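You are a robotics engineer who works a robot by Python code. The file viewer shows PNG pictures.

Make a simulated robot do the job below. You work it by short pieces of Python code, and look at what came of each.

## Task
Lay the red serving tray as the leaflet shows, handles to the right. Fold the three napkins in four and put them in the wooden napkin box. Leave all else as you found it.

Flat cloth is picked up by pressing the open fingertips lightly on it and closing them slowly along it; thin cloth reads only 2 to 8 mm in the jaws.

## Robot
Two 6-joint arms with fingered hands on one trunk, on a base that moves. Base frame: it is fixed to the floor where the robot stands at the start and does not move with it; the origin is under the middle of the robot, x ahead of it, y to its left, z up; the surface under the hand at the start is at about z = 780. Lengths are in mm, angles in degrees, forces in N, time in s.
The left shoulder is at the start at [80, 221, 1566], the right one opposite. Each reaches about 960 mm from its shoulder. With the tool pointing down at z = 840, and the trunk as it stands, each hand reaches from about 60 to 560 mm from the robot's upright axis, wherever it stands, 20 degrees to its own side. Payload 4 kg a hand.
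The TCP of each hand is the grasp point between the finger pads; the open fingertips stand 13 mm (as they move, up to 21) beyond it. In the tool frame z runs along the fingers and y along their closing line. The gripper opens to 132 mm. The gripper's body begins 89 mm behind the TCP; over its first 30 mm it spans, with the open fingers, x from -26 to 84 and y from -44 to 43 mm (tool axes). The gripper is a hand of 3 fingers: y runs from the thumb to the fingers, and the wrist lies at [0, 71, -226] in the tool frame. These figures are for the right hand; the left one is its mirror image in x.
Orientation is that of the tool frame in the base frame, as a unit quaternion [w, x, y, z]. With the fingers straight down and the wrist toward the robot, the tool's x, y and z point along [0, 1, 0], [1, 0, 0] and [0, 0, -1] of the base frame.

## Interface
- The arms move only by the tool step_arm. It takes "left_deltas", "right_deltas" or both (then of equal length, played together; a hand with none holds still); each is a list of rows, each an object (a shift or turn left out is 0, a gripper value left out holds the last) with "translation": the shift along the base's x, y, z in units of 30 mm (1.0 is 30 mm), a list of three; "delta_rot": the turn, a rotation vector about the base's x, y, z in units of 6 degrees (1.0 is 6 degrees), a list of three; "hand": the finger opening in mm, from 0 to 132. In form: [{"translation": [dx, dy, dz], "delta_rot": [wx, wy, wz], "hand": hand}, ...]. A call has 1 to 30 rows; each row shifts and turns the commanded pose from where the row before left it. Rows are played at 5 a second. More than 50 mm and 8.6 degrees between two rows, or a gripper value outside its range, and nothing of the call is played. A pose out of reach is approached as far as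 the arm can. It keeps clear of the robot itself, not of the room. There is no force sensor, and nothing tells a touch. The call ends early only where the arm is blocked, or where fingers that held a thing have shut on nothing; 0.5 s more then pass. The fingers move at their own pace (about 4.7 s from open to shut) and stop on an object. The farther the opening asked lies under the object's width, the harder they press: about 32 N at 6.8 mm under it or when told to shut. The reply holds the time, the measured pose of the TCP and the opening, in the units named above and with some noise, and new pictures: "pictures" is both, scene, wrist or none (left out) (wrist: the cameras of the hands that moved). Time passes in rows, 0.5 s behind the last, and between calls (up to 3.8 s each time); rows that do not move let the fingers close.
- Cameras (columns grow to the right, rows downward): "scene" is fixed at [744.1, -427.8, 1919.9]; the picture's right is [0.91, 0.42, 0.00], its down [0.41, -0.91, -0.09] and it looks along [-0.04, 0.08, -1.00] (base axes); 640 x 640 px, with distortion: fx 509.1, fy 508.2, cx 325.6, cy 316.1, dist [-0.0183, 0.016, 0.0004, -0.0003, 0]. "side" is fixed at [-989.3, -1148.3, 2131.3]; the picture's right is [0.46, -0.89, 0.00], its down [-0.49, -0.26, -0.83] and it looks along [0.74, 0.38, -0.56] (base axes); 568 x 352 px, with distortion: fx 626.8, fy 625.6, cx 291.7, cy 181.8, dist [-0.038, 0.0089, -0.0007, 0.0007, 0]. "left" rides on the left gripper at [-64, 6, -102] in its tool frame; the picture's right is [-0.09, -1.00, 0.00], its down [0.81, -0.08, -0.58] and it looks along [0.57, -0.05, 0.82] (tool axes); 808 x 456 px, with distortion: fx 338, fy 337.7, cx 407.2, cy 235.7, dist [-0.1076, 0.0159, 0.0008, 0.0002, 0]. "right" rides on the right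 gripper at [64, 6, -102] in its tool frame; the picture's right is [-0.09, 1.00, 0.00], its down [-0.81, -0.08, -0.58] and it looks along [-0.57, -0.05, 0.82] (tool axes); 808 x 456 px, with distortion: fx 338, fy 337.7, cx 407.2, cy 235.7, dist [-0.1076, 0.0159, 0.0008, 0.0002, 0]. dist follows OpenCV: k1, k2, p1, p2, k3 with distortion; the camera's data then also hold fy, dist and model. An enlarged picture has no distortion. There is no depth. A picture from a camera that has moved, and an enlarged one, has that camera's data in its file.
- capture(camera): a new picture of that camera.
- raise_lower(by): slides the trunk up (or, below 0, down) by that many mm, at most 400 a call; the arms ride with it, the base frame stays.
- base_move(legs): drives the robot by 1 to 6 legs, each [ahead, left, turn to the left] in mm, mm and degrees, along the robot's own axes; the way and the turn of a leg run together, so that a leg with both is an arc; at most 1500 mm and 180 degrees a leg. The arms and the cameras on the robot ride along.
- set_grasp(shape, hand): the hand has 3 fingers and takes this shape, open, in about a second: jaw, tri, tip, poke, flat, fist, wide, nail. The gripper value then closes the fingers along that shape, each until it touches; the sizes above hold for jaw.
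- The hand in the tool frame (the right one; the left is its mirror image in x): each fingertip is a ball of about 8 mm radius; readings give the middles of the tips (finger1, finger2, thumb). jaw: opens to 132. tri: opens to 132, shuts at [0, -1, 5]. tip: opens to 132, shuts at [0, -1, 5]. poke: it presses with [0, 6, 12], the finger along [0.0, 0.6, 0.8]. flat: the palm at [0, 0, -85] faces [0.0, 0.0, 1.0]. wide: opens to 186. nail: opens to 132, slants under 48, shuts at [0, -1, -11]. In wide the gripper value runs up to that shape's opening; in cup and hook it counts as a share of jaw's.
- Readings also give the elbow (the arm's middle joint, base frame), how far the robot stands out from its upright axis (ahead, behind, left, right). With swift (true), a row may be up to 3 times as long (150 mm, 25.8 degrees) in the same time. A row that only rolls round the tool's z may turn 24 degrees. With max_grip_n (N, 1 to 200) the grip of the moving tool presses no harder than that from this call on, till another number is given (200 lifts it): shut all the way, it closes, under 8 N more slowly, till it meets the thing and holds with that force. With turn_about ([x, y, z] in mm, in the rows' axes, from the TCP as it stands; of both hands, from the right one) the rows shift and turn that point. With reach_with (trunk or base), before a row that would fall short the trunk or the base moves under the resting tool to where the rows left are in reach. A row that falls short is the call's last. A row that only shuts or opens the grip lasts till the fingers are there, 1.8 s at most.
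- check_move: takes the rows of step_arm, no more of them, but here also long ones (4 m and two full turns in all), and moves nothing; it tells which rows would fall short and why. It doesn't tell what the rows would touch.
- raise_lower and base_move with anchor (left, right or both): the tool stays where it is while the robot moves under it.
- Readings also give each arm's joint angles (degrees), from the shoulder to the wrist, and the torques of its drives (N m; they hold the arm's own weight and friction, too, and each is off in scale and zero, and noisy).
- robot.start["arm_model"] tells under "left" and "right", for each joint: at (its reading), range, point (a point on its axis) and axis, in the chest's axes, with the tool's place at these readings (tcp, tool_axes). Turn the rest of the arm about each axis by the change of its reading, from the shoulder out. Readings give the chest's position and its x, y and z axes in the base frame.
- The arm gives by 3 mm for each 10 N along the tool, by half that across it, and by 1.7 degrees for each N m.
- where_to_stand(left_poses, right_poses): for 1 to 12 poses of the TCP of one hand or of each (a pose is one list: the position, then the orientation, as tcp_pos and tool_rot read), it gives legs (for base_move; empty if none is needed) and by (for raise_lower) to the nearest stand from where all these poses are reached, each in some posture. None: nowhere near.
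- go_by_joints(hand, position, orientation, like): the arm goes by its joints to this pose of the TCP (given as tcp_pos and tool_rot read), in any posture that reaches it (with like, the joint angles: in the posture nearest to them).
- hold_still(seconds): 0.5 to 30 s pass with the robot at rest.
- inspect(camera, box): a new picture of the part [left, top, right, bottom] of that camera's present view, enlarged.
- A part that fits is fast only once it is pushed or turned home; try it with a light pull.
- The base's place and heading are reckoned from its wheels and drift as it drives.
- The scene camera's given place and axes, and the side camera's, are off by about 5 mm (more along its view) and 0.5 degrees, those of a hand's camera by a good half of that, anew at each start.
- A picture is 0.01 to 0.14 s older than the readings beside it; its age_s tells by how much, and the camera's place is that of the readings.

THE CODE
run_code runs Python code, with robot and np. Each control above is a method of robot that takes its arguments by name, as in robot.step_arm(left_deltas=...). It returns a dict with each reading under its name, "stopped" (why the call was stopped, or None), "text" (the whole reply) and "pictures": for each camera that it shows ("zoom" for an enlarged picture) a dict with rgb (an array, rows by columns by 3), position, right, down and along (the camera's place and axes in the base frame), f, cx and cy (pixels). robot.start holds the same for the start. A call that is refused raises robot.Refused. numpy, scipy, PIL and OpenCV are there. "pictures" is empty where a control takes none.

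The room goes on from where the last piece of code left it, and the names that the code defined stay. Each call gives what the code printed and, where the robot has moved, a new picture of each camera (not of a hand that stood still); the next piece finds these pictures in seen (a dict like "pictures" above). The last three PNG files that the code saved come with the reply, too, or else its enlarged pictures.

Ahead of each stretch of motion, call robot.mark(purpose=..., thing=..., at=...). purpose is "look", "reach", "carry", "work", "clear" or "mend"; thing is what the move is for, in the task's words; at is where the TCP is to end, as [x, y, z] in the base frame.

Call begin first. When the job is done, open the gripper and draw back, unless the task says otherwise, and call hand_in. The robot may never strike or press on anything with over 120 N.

Request:
begin()

```text
The code runs in /workdir/runs/start0.
clock: 0.0
left_tcp_pos: [531.1, 15.6, 929.0]
left_tool_rot: [-0.001, 0.707, 0.707, 0.0]
left_width: 131.8
left_shape: jaw
left_fingertips: [[-12.0, 74.3, 5.7], [11.9, 73.6, 4.6], [-0.4, -74.6, 4.5]]
left_joint angles: [-21.5, 32.3, 0.0, 45.0, 14.9, -114.4, 23.1]
left_joint torques: [1.29, 16.49, -0.72, 6.34, 0.05, -0.62, -0.07]
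left_elbow: [296.0, 136.0, 1269.0]
right_tcp_pos: [489.4, -471.7, 928.1]
right_tool_rot: [-0.001, 0.706, 0.708, 0.0]
right_width: 131.8
right_shape: jaw
right_fingertips: [[12.3, 74.5, 5.0], [-12.0, 74.3, 4.4], [-0.1, -74.7, 4.3]]
right_joint angles: [27.6, 27.7, 0.0, 52.5, -19.3, -115.5, -30.5]
right_joint torques: [0.23, 16.39, 0.64, 7.42, -0.3, -0.49, -0.03]
right_elbow: [264.0, -317.0, 1251.0]
trunk travel left (down, up): [-818.0, 22.0]
robot x, y, heading: [1.5, -1.3, -0.1]
stands out: [670.0, 290.0, 310.0, 530.0]
chest position: [4.6, -1.9, 1565.7]
chest axes: [[1.0, 0.0, -0.003], [0.0, 1.0, 0.0012], [0.003, -0.0012, 1.0]]
at 0 s; pictures: scene, right, left, side
```

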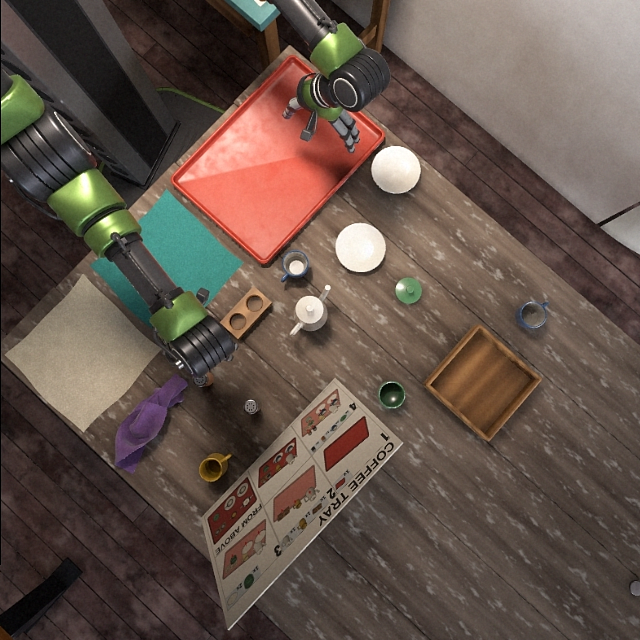

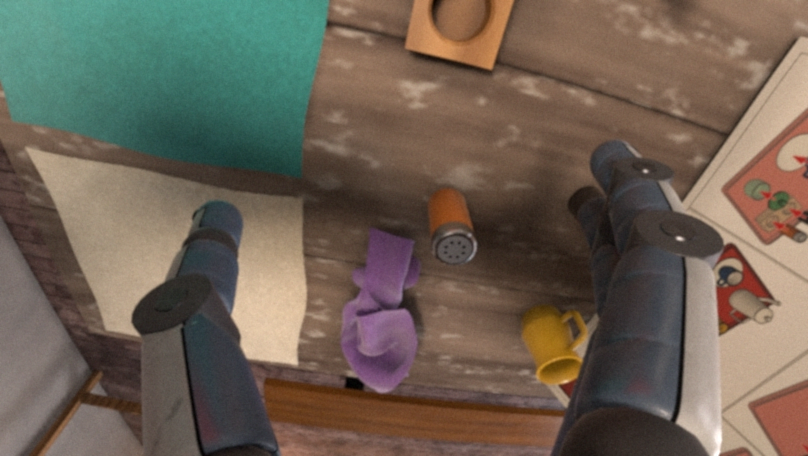

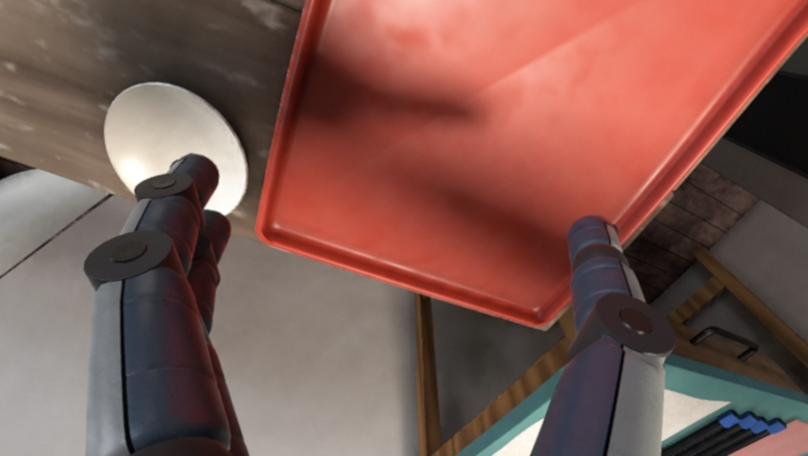

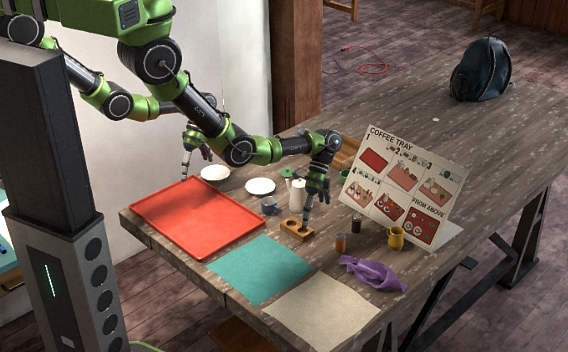

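```python
from PIL import Image
import cv2
print(robot.start.keys())
print(robot.start['arm_model'])
r=robot.inspect(camera='side',box=[335,118,475,258])
print(r['text']); z=r['pictures']['zoom']; print({k:v for k,v in z.items() if k!='rgb'}, z['rgb'].shape)
Image.fromarray(z['rgb']).save('a.png')
r=robot.inspect(camera='scene',box=[180,370,440,630])
Image.fromarray(r['pictures']['zoom']['rgb']).rotate(180-35,expand=True).save('b.png')
```

```text
dict_keys(['stopped', 'text', 'clock', 'left_tcp_pos', 'left_tool_rot', 'left_width', 'left_shape', 'left_fingertips', 'left_joint angles', 'left_joint torques', 'left_elbow', 'right_tcp_pos', 'right_tool_rot', 'right_width', 'right_shape', 'right_fingertips', 'right_joint angles', 'right_joint torques', 'right_elbow', 'trunk travel left (down, up)', 'robot x, y, heading', 'stands out', 'chest position', 'chest axes', 'pictures', 'arm_model'])
{'left': {'at': [-21.49, 32.27, 0.0, 44.96, 14.93, -114.4, 23.09], 'range': [[-107.0, 107.0], [-66.0, 124.0], [0.0, 0.0], [2.0, 147.0], [-164.0, 164.0], [-115.0, 115.0], [-172.0, 172.0]], 'point': [[75.0, 222.9, 103.7], [75.4, 222.7, 0.1], [131.5, 200.6, -94.8], [292.4, 137.3, -296.0], [384.1, 101.2, -356.8], [595.3, 18.0, -407.5], [550.5, 18.0, -461.3]], 'axis': [[-0.003, 0.0012, 1.0], [-0.3664, -0.9305, 0.0], [0.0, 0.0, 0.0], [-0.3664, -0.9305, 0.0], [-0.9081, 0.3576, 0.2179], [-0.3018, -0.9196, 0.2515], [0.6395, 0.0004, 0.7688]], 'slides': [False, False, False, False, False, False, False], 'tcp': [525.5, 17.8, -633.4], 'tool_axes': [[0.0002, 1.0, -0.0008], [1.0, -0.0002, 0.0043], [0.0043, -0.0008, -1.0]]}, 'right': {'at': [27.6, 27.7, 0.0, 52.51, -19.34, -115.46, -30.53], 'range': [[-107.0, 107.0], [-66.0, 124.0], [0.0, 0.0], [2.0, 147.0], [-164.0, 164.0], [-115.0, 115.0], [-172.0, 172.0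]], 'point': [[75.0, -218.8, 104.2], [75.4, -218.9, 0.6], [122.0, -243.3, -98.8], [260.5, -315.6, -313.1], [350.6, -362.7, -368.7], [553.8, -468.9, -407.5], [509.0, -469.1, -461.3]], 'axis': [[0.003, -0.0012, -1.0], [-0.4634, -0.8862, -0.0003], [0.0, 0.0, 0.0], [-0.4634, -0.8862, -0.0003], [0.8738, -0.4568, -0.1669], [-0.3883, -0.8618, 0.3263], [-0.6401, -0.0025, -0.7683]], 'slides': [False, False, False, False, False, False, False], 'tcp': [483.9, -469.4, -633.4], 'tool_axes': [[-0.0023, 1.0, -0.0013], [1.0, 0.0023, 0.0035], [0.0035, -0.0013, -1.0]]}}
2.49 times; it has an f, cx and cy of its own
{'position': array([ -989.3, -1148.3,  2131.3]), 'right': array([ 0.4619, -0.887 ,  0.    ]), 'down': array([-0.4928, -0.2566, -0.8314]), 'along': array([ 0.7374,  0.384 , -0.5556]), 'f': 1563.2, 'cx': 0.5, 'cy': 159.7, 'age_s': 0.028} (351, 568, 3)
at 0 s; pictures: a.png, b.png
```

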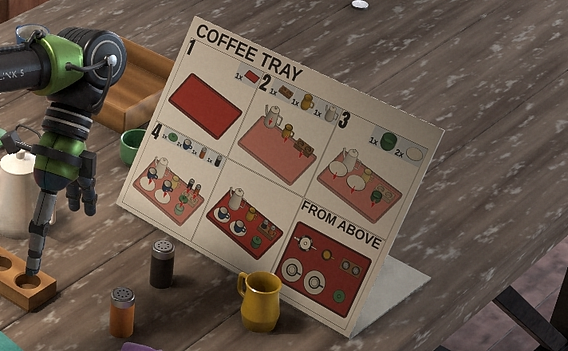

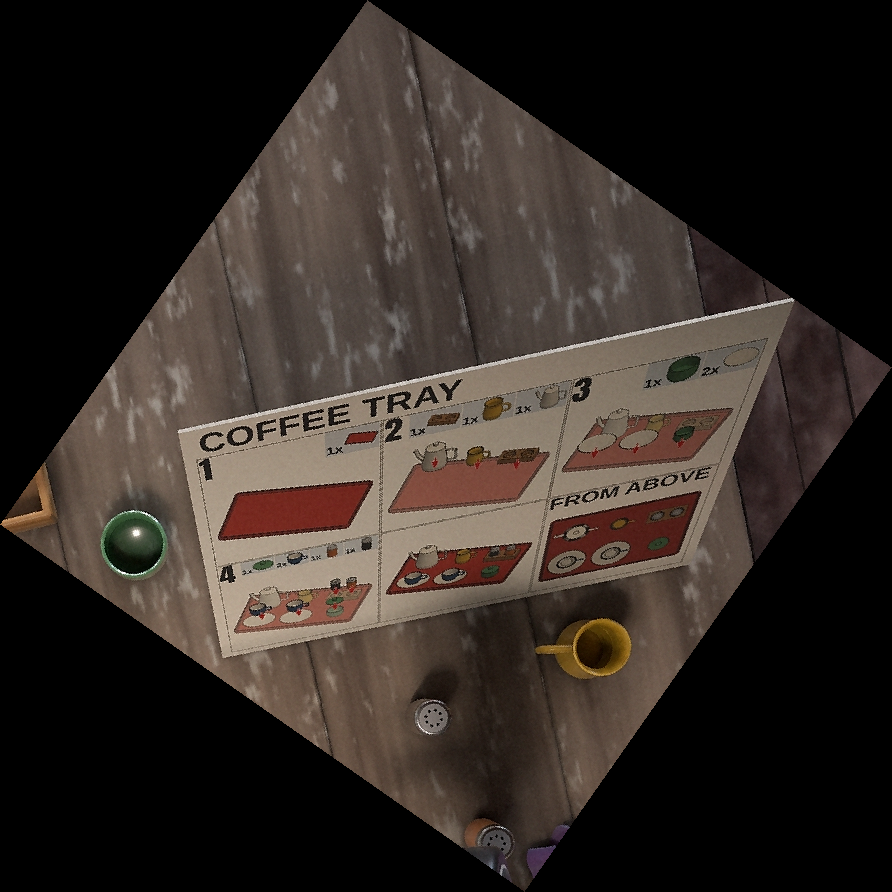

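```python
def zoom(cam,box):
    return robot.inspect(camera=cam,box=box)['pictures']['zoom']
def up(a,k=2): return Image.fromarray(a).resize((int(a.shape[1]*k),int(a.shape[0]*k)),Image.LANCZOS)
z1=zoom('side',[390,192,470,250]); up(z1['rgb'],2).save('a.png'); print(z1['f'])
z2=zoom('side',[338,160,425,220]); up(z2['rgb'],2).save('b.png')
z3=zoom('side',[385,142,475,205]); up(z3['rgb'],2).save('c.png')
```

```text
3769.8
at 0 s; pictures: a.png, b.png, c.png
```

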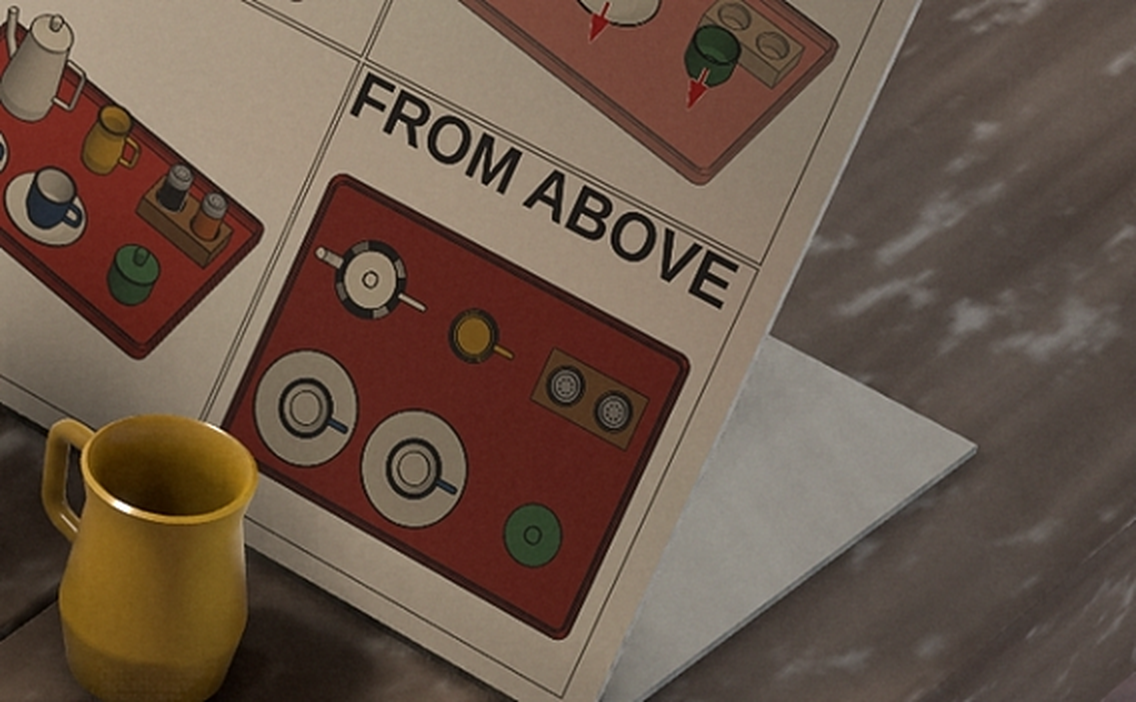

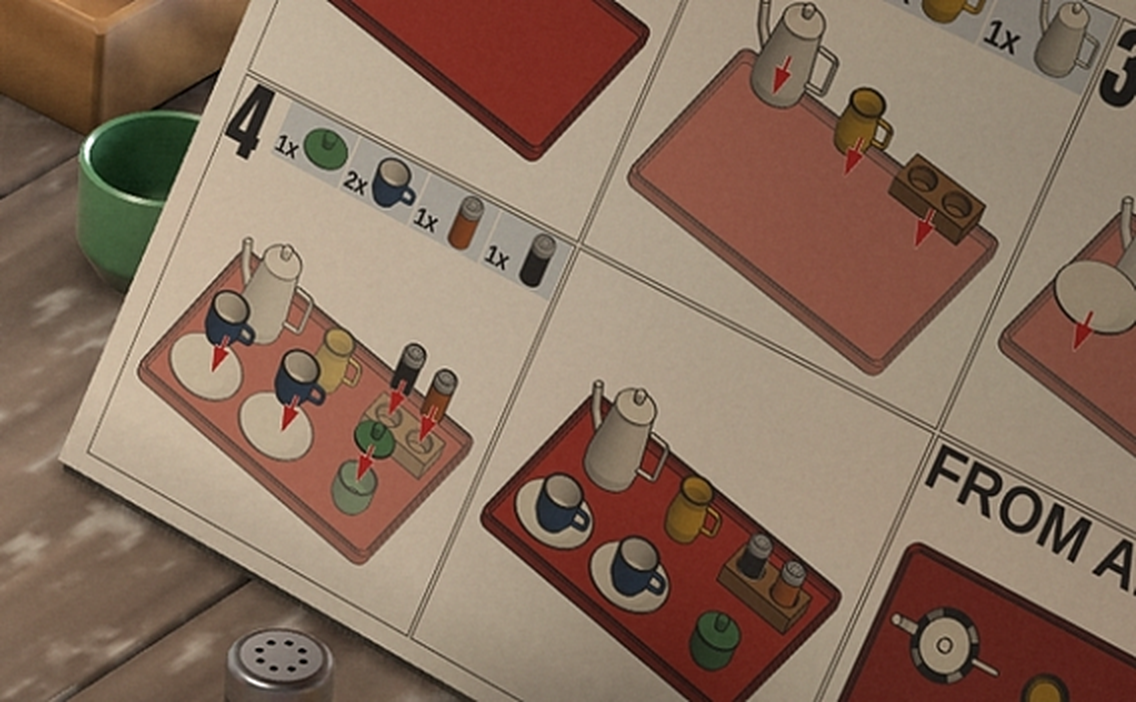

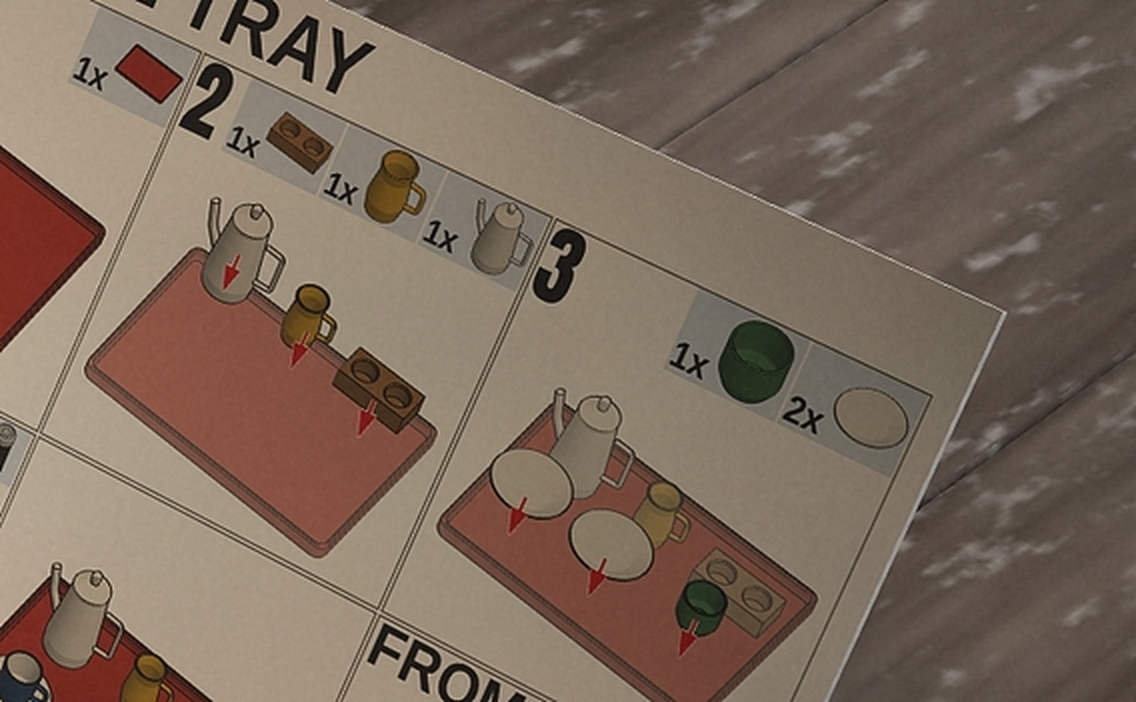

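```python
from scipy.spatial.transform import Rotation as Rot
S0=robot.start['pictures']
for k,v in S0.items(): print(k,{a:b for a,b in v.items() if a!='rgb'})
def K(p):
    return np.array([[p['f'],0,p['cx']],[0,p.get('fy',p['f']),p['cy']],[0,0,1.]]), np.array(p.get('dist',[0,0,0,0,0]),float)
def RM(p):
    R=np.array([p['right'],p['down'],p['along']],float)
    u,s,vt=np.linalg.svd(R); return u@vt
def proj(p,X):
    X=np.asarray(X,float); sh=X.shape[:-1]
    c=(X.reshape(-1,3)-p['position'])@RM(p).T
    k,d=K(p); x=c[:,0]/c[:,2]; y=c[:,1]/c[:,2]; r2=x*x+y*y
    f=1+d[0]*r2+d[1]*r2*r2+d[4]*r2**3
    xd=x*f+2*d[2]*x*y+d[3]*(r2+2*x*x); yd=y*f+d[2]*(r2+2*y*y)+2*d[3]*x*y
    o=np.stack([xd*k[0,0]+k[0,2],yd*k[1,1]+k[1,2]],-1); o[c[:,2]<=0]=-1e4
    return o.reshape(*sh,2)
def ray(p,uv):
    k,d=K(p); n=cv2.undistortPointsIter(np.array(uv,float).reshape(-1,1,2),k,d,None,None,(cv2.TERM_CRITERIA_COUNT,50,1e-9)).reshape(-1,2)
    v=np.c_[n,np.ones(len(n))]@RM(p); return v/np.linalg.norm(v,axis=1,keepdims=True)
def onz(p,uv,z):
    v=ray(p,uv); t=(z-p['position'][2])/v[:,2]; return np.squeeze(p['position']+v*t[:,None])
def tri(*obs):
    A=np.zeros((3,3));b=np.zeros(3);L=[]
    for p,uv in obs:
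        v=ray(p,uv)[0];M=np.eye(3)-np.outer(v,v);A+=M;b+=M@p['position'];L.append((M,p['position']))
    X=np.linalg.solve(A,b); return X.round(1),[round(float(np.linalg.norm(M@(X-o))),1) for M,o in L]
def ortho(p,x0,x1,y0,y1,z,s=1.0,grid=50):
    # up=+x, left=+y
    xs=x1-np.arange(int((x1-x0)*s))/s; ys=y1-np.arange(int((y1-y0)*s))/s
    X,Y=np.meshgrid(xs,ys,indexing='ij'); uv=proj(p,np.stack([X,Y,np.full_like(X,z)],-1)).astype(np.float32)
    im=cv2.remap(np.ascontiguousarray(p['rgb']),uv[...,0],uv[...,1],cv2.INTER_CUBIC)
    if grid:
        ov=im.copy()
        for x in range(int(np.ceil(x0/grid))*grid,int(x1),grid):
            r=int(round((x1-x)*s)); cv2.line(ov,(0,r),(im.shape[1],r),(255,255,0),1)
        for y in range(int(np.ceil(y0/grid))*grid,int(y1),grid):
            c=int(round((y1-y)*s)); cv2.line(ov,(c,0),(c,im.shape[0]),(255,255,0),1)
        im=cv2.addWeighted(ov,.3,im,.7,0)
        for x in range(int(np.ceil(x0/grid))*grid,int(x1),grid): cv2.putText(im,str(x),(2,int((x1-x)*s)-2),0,.4,(0,255,255),1)
        for y in range(int(np.ceil(y0/grid))*grid,int(y1),grid): cv2.putText(im,str(y),(int((y1-y)*s)+2,12),0,.35,(0,255,255),1)
    return im
def sv(a,n): Image.fromarray(a).save(n)
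sv(ortho(S0['scene'],100,1300,-1100,300,780,0.9,100),'a.png')
z4=zoom('side',[180,150,370,260]); up(z4['rgb'],2).save('b.png')
z5=zoom('scene',[200,130,560,460]); up(z5['rgb'],1.8).save('c.png')
```

```text
scene {'position': array([ 744.1, -427.8, 1919.9]), 'right': array([0.9094, 0.4159, 0.    ]), 'down': array([ 0.4141, -0.9055, -0.0923]), 'along': array([-0.0384,  0.0839, -0.9957]), 'f': 509.1, 'cx': 325.6, 'cy': 316.1, 'fy': 508.2, 'dist': array([-0.0183,  0.016 ,  0.0004, -0.0003,  0.    ]), 'model': 'radial', 'age_s': 0.051}
right {'position': array([ 493.3, -407.6, 1030.4]), 'right': array([ 0.9959, -0.0904, -0.001 ]), 'down': array([-0.0735, -0.8151,  0.5747]), 'along': array([-0.0527, -0.5723, -0.8184]), 'f': 338.0, 'cx': 407.2, 'cy': 235.7, 'fy': 337.7, 'dist': array([-0.1076,  0.0159,  0.0008,  0.0002,  0.    ]), 'model': 'radial', 'age_s': 0.038}
left {'position': array([ 536.4,  -49.7, 1030.8]), 'right': array([-9.957e-01, -9.260e-02, -1.000e-04]), 'down': array([-0.0757,  0.8138,  0.5762]), 'along': array([-0.0532,  0.5737, -0.8173]), 'f': 338.0, 'cx': 407.2, 'cy': 235.7, 'fy': 337.7, 'dist': array([-0.1076,  0.0159,  0.0008,  0.0002,  0.    ]), 'model': 'radial', 'age_s': 0.031}
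side {'position': array([ -989.3, -1148.3,  2131.3]), 'right': array([ 0.4619, -0.887 ,  0.    ]), 'down': array([-0.4928, -0.2566, -0.8314]), 'along': array([ 0.7374,  0.384 , -0.5556]), 'f': 626.8, 'cx': 291.7, 'cy': 181.8, 'fy': 625.6, 'dist': array([-0.038 ,  0.0089, -0.0007,  0.0007,  0.    ]), 'model': 'radial', 'age_s': 0.028}
at 0 s; pictures: a.png, b.png, c.png
```

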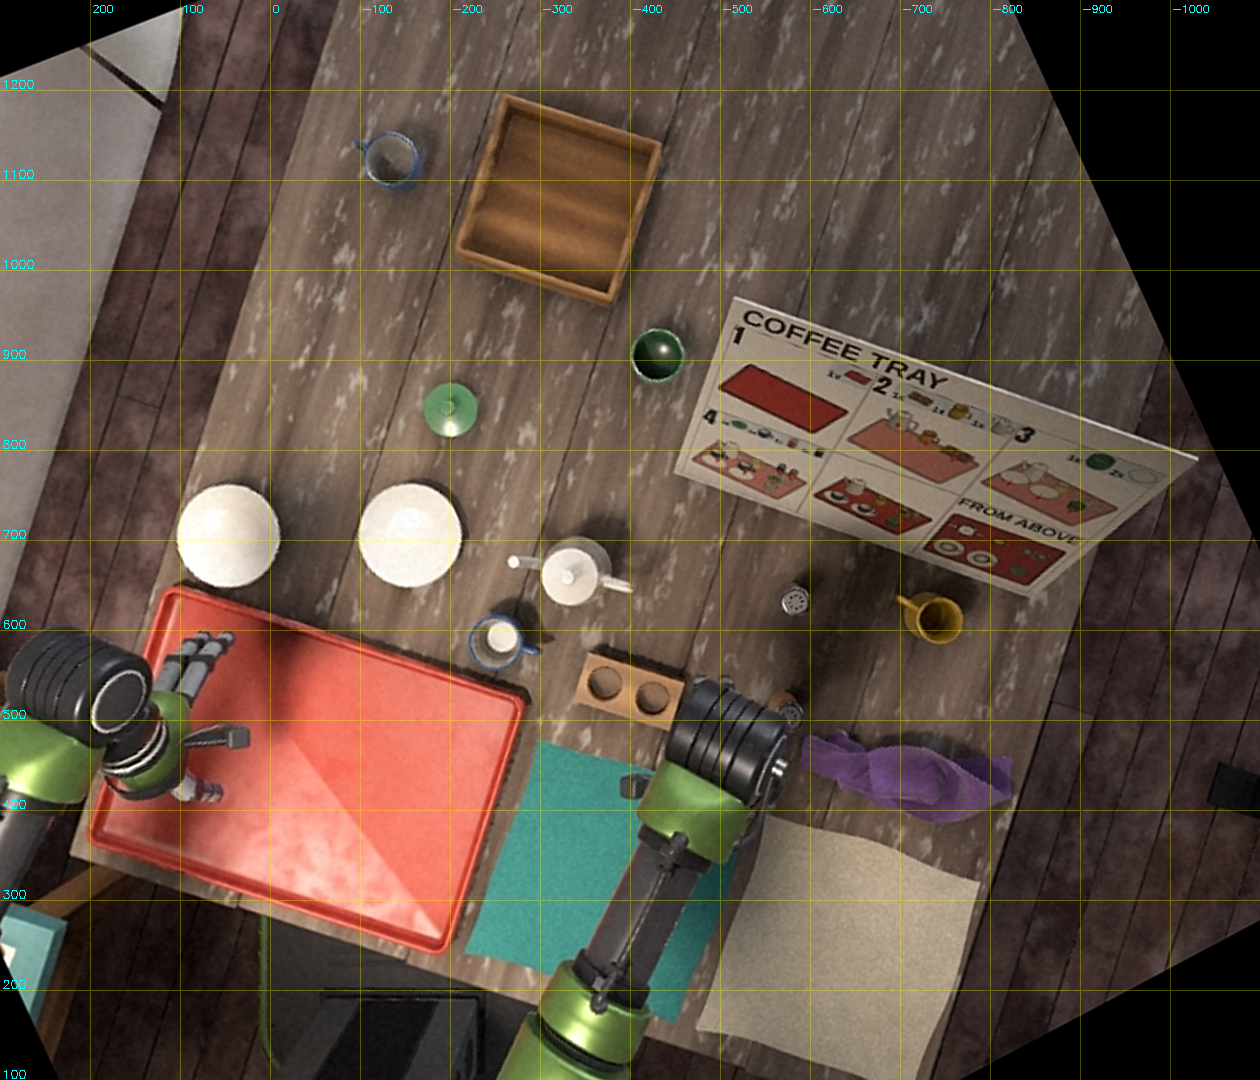

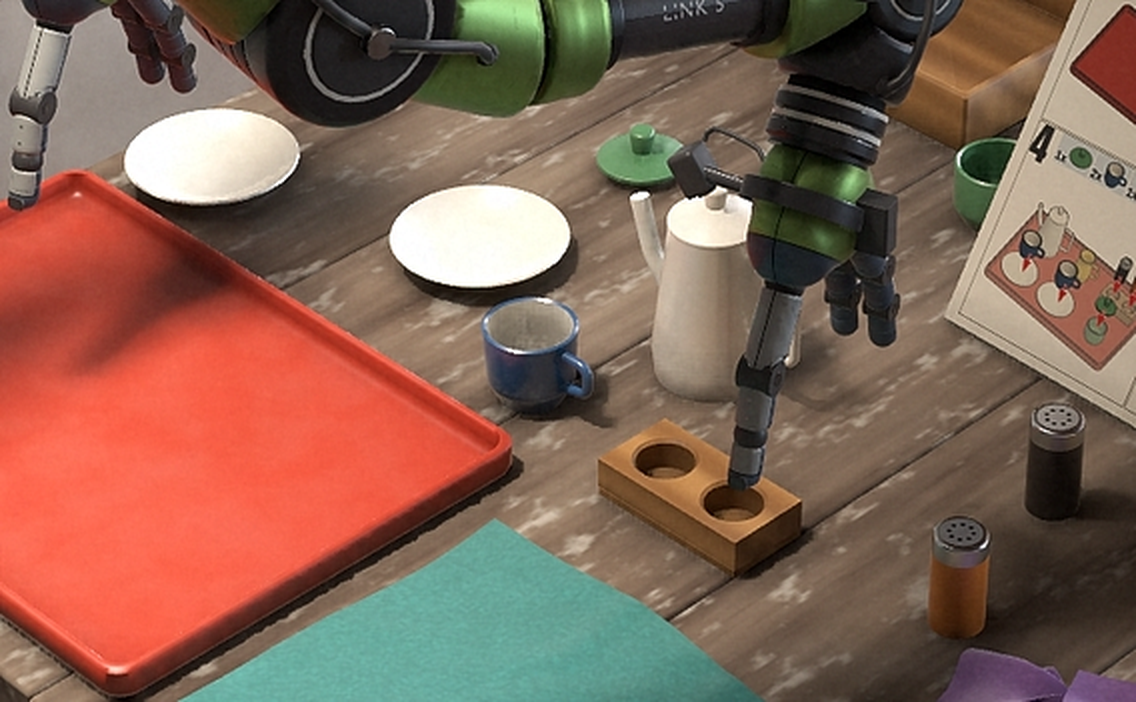

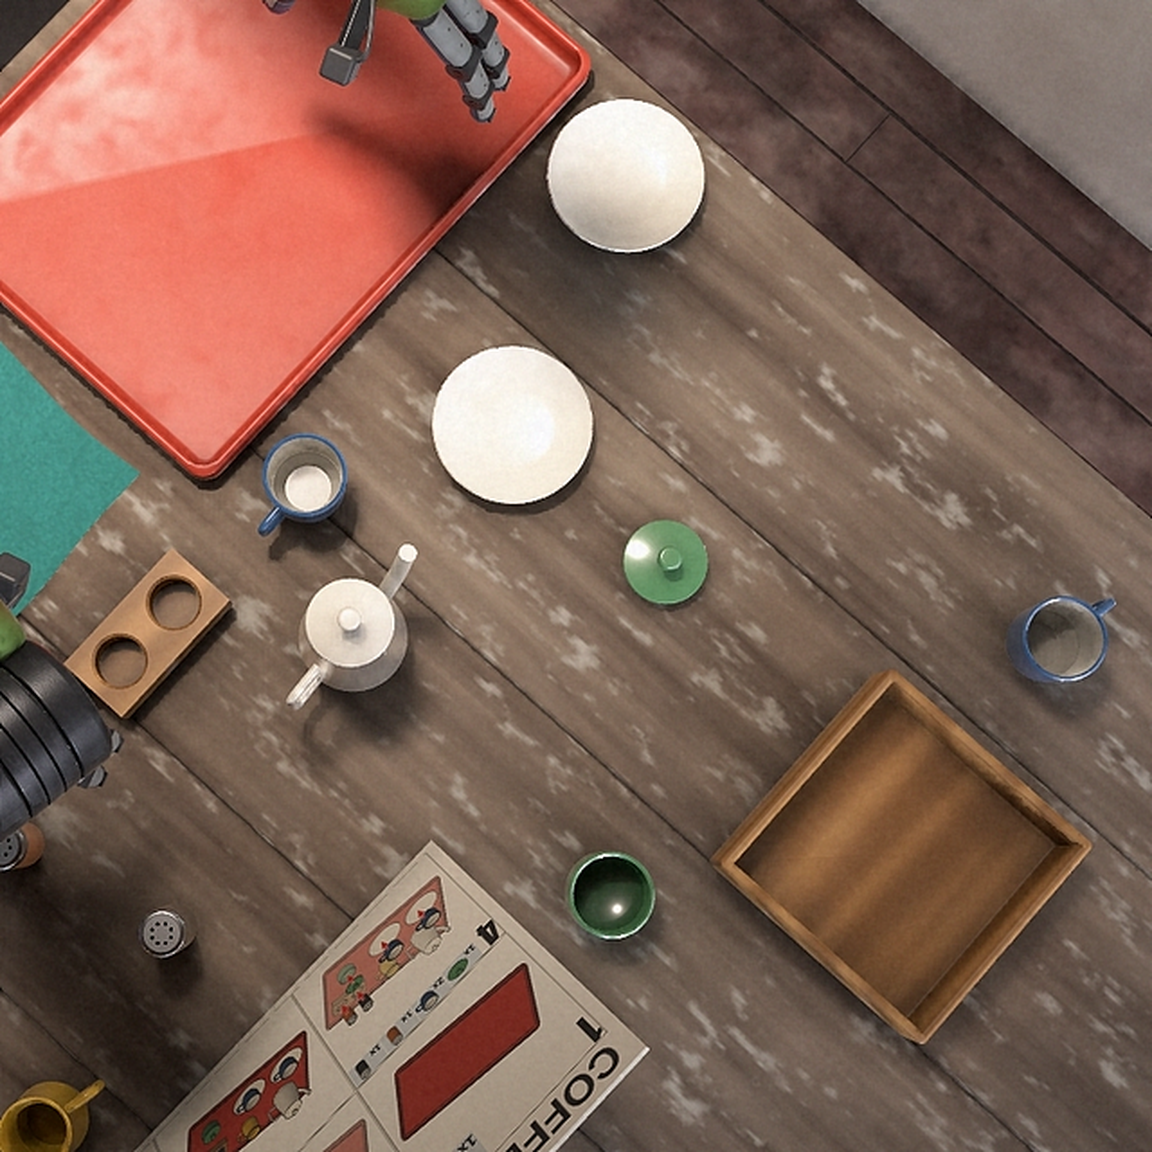

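```python
up(S0['side']['rgb'],2.2).save('a.png')
z6=zoom('side',[190,220,430,352]); up(z6['rgb'],2).save('b.png')
z7=zoom('scene',[0,0,400,400]); up(z7['rgb'],1.8).save('c.png')
```

```text
at 0 s; pictures: a.png, b.png, c.png
```

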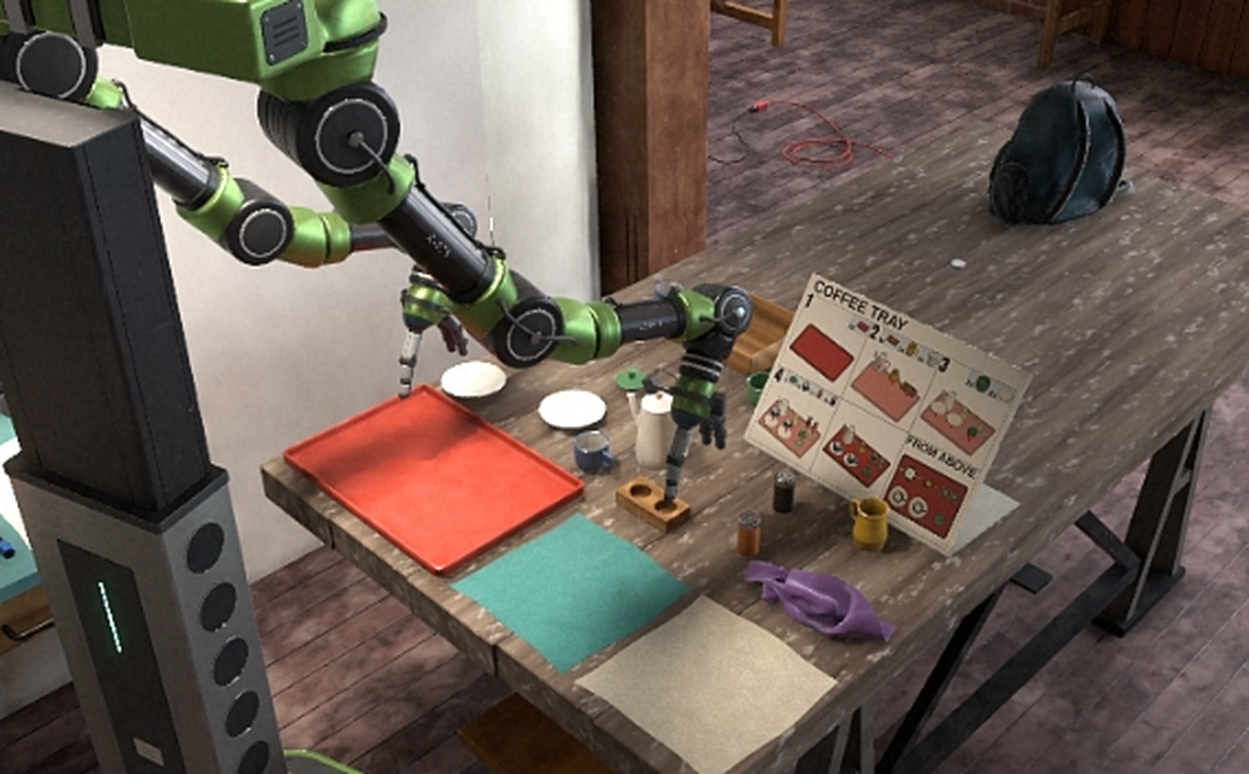

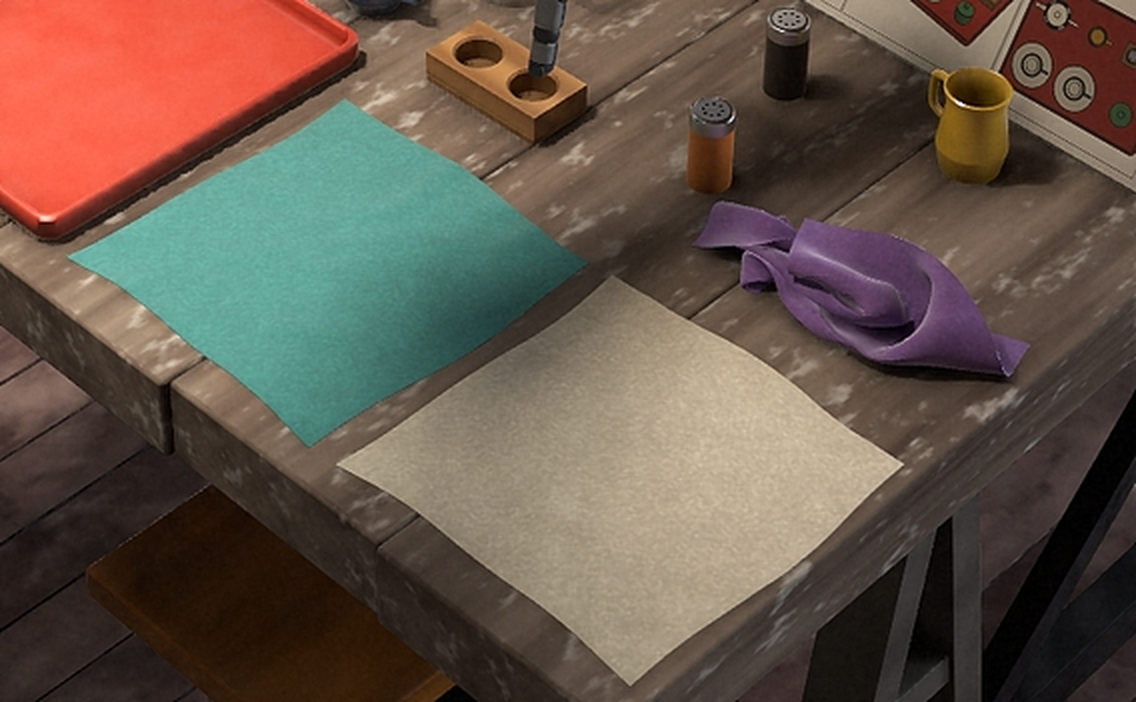

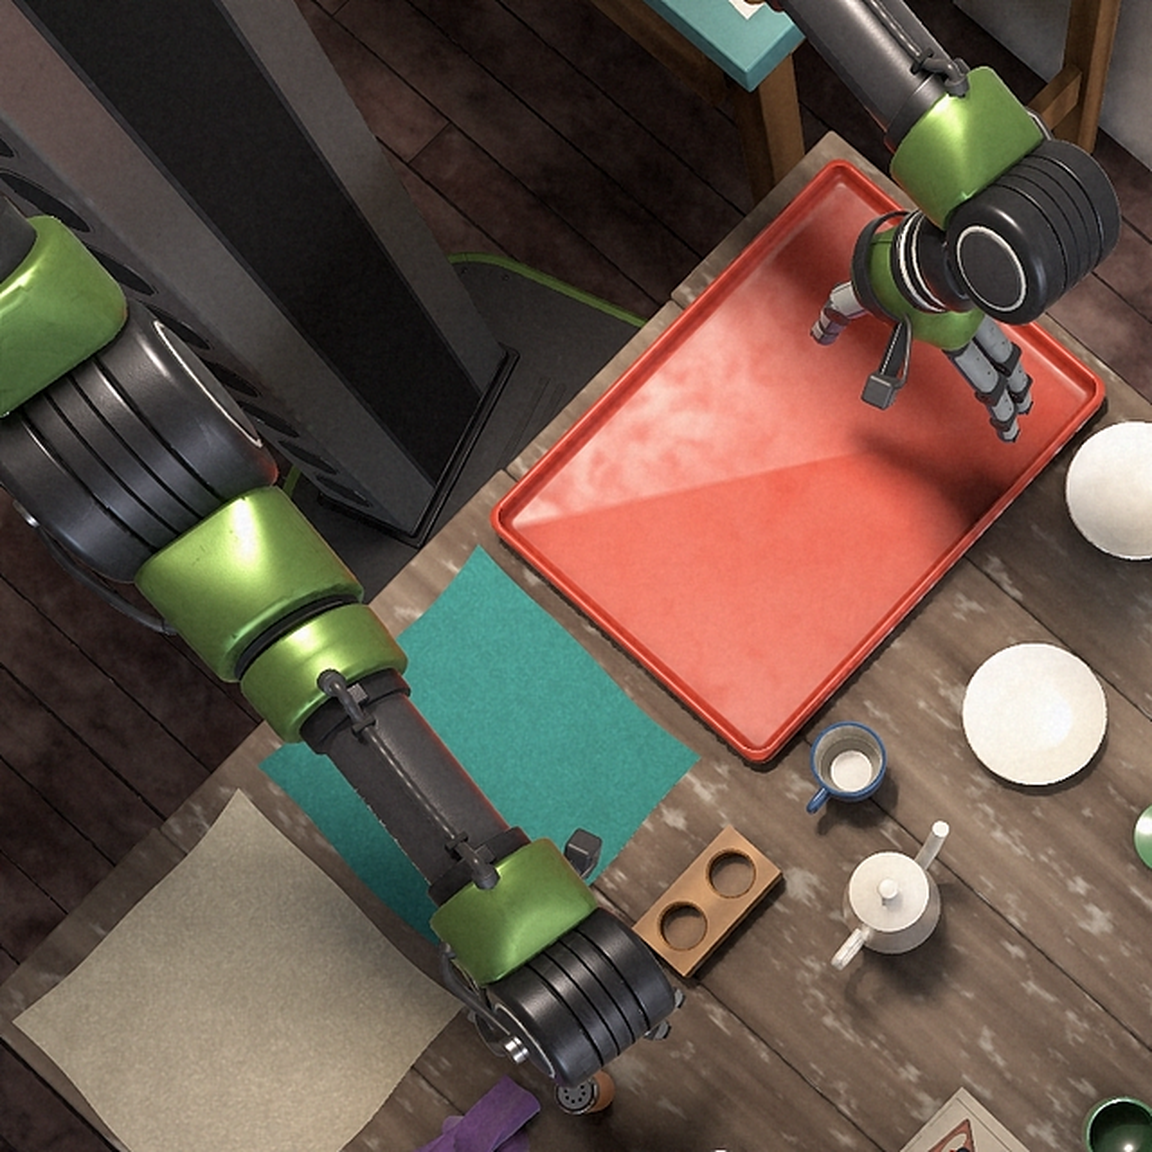

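```python
sv(ortho(S0['scene'],-800,2300,-2000,1400,0,0.36,200),'a.png')
sv(ortho(S0['side'],-600,3500,-1800,1800,780,0.3,200),'b.png')
z8=zoom('side',[0,150,280,352]); up(z8['rgb'],2).save('c.png')
```

```text
at 0 s; pictures: a.png, b.png, c.png
```

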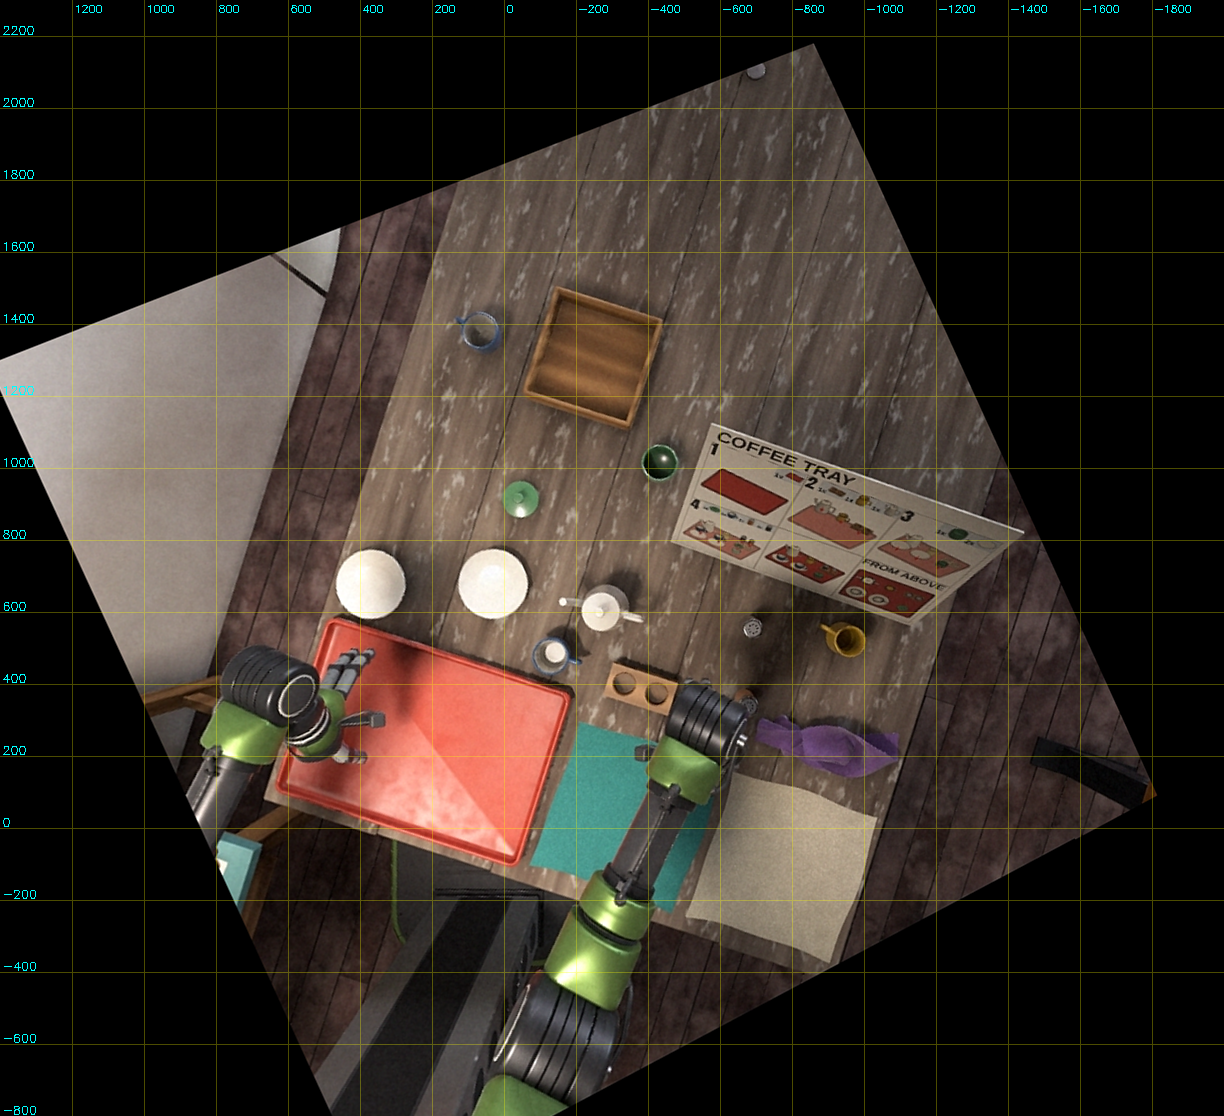

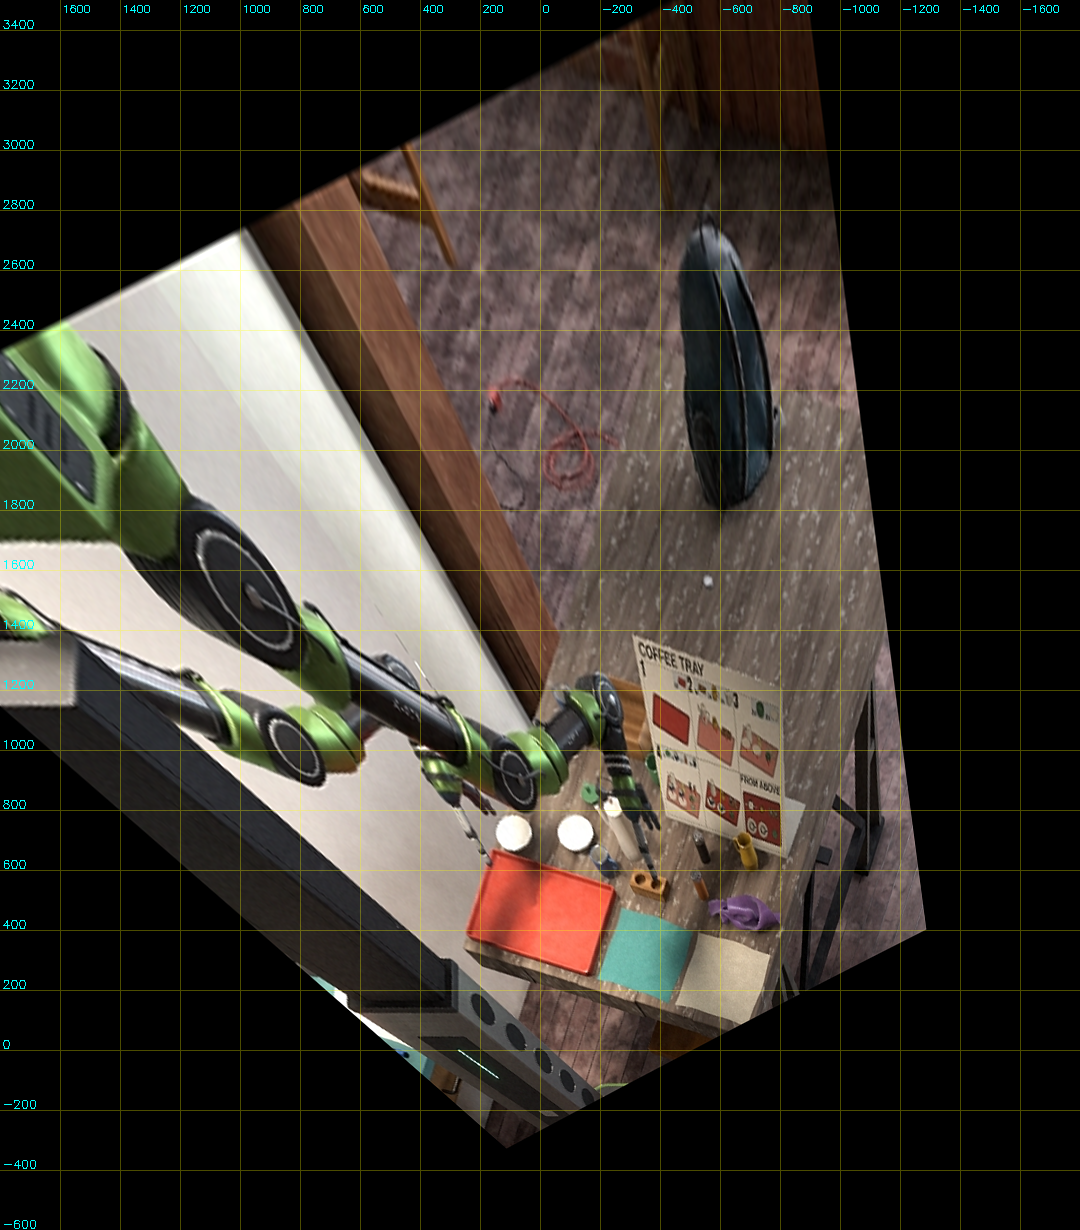

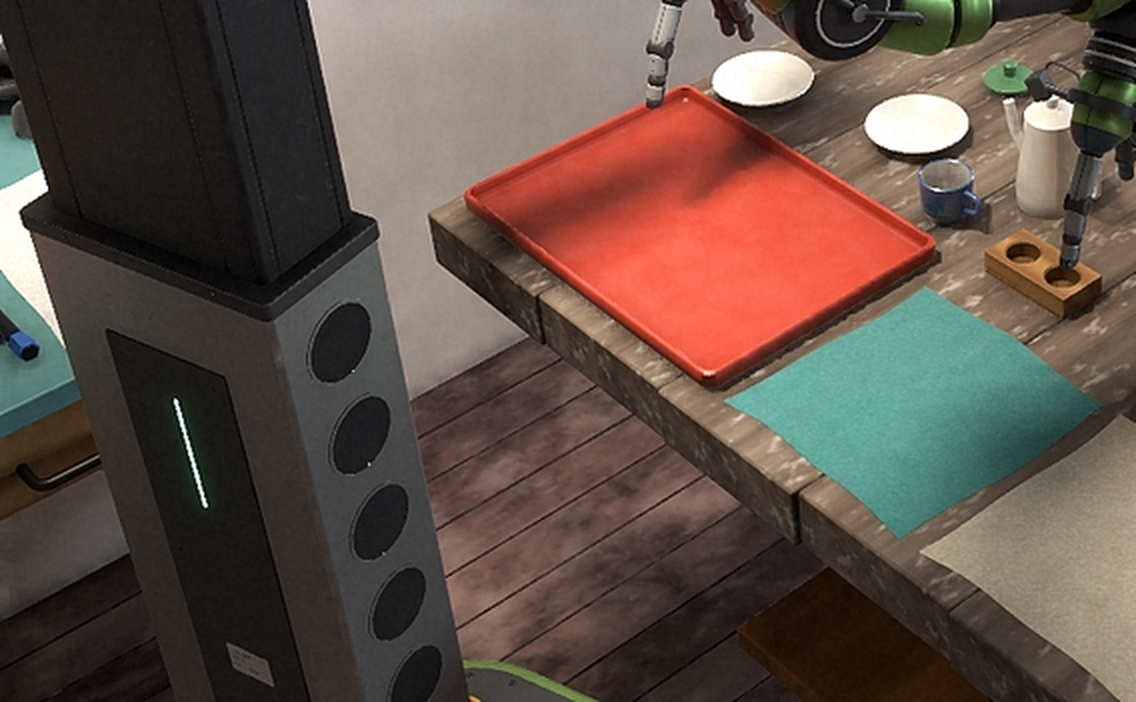

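```python
import time
def hires(cam,box,k=3.0):
    W,H={'scene':(640,640),'side':(568,352),'left':(808,456),'right':(808,456)}[cam]
    tw,th=W/k*0.92,H/k*0.92
    nx=int(np.ceil((box[2]-box[0])/(tw*0.9))); ny=int(np.ceil((box[3]-box[1])/(th*0.9)))
    tiles=[]
    for j in range(ny):
        for i in range(nx):
            cx=box[0]+(i+.5)*(box[2]-box[0])/nx; cy=box[1]+(j+.5)*(box[3]-box[1])/ny
            x0=min(max(cx-tw/2,0),W-tw); y0=min(max(cy-th/2,0),H-th)
            tiles.append(zoom(cam,[int(x0),int(y0),int(x0+tw),int(y0+th)]))
    f=float(np.median([t['f'] for t in tiles]))
    ex=np.array([[(-t['cx'])*f/t['f'],(-t['cy'])*f/t['f'],(t['rgb'].shape[1]-t['cx'])*f/t['f'],(t['rgb'].shape[0]-t['cy'])*f/t['f']] for t in tiles])
    cx,cy=-ex[:,0].min(),-ex[:,1].min(); Wt,Ht=int(ex[:,2].max()+cx),int(ex[:,3].max()+cy)
    acc=np.zeros((Ht,Wt,3),np.float32); w=np.zeros((Ht,Wt),np.float32)
    for t in tiles:
        s=f/t['f']; M=np.array([[s,0,cx-s*t['cx']],[0,s,cy-s*t['cy']]]); h_,w_=t['rgb'].shape[:2]
        ww=np.minimum.outer(np.minimum(np.arange(h_),np.arange(h_)[::-1]),np.minimum(np.arange(w_),np.arange(w_)[::-1])).astype(np.float32)
        ww=cv2.warpAffine(np.clip(ww-2,0,30),M,(Wt,Ht)); acc+=cv2.warpAffine(t['rgb'].astype(np.float32),M,(Wt,Ht),flags=cv2.INTER_CUBIC)*ww[...,None]; w+=ww
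    o={kk:tiles[0][kk] for kk in ('position','right','down','along')}
    o.update(rgb=np.clip(acc/np.maximum(w,1e-6)[...,None],0,255).astype(np.uint8),f=f,cx=cx,cy=cy); return o
t=time.time()
HS=hires('scene',[0,30,600,560],3.0); print(HS['rgb'].shape,time.time()-t)
HD=hires('side',[110,110,480,352],4.0); print(HD['rgb'].shape,time.time()-t)
HL=hires('left',[0,0,808,456],1.6); HR=hires('right',[0,0,808,456],1.6); print(HL['rgb'].shape,time.time()-t)
sv(HD['rgb'],'a.png'); sv(HL['rgb'],'b.png'); sv(HR['rgb'],'c.png')
```

```text
(1928, 2025, 3) 9.556748151779175
(1098, 1776, 3) 14.685576915740967
(794, 1422, 3) 18.661102056503296
at 0 s; pictures: a.png, b.png, c.png
```

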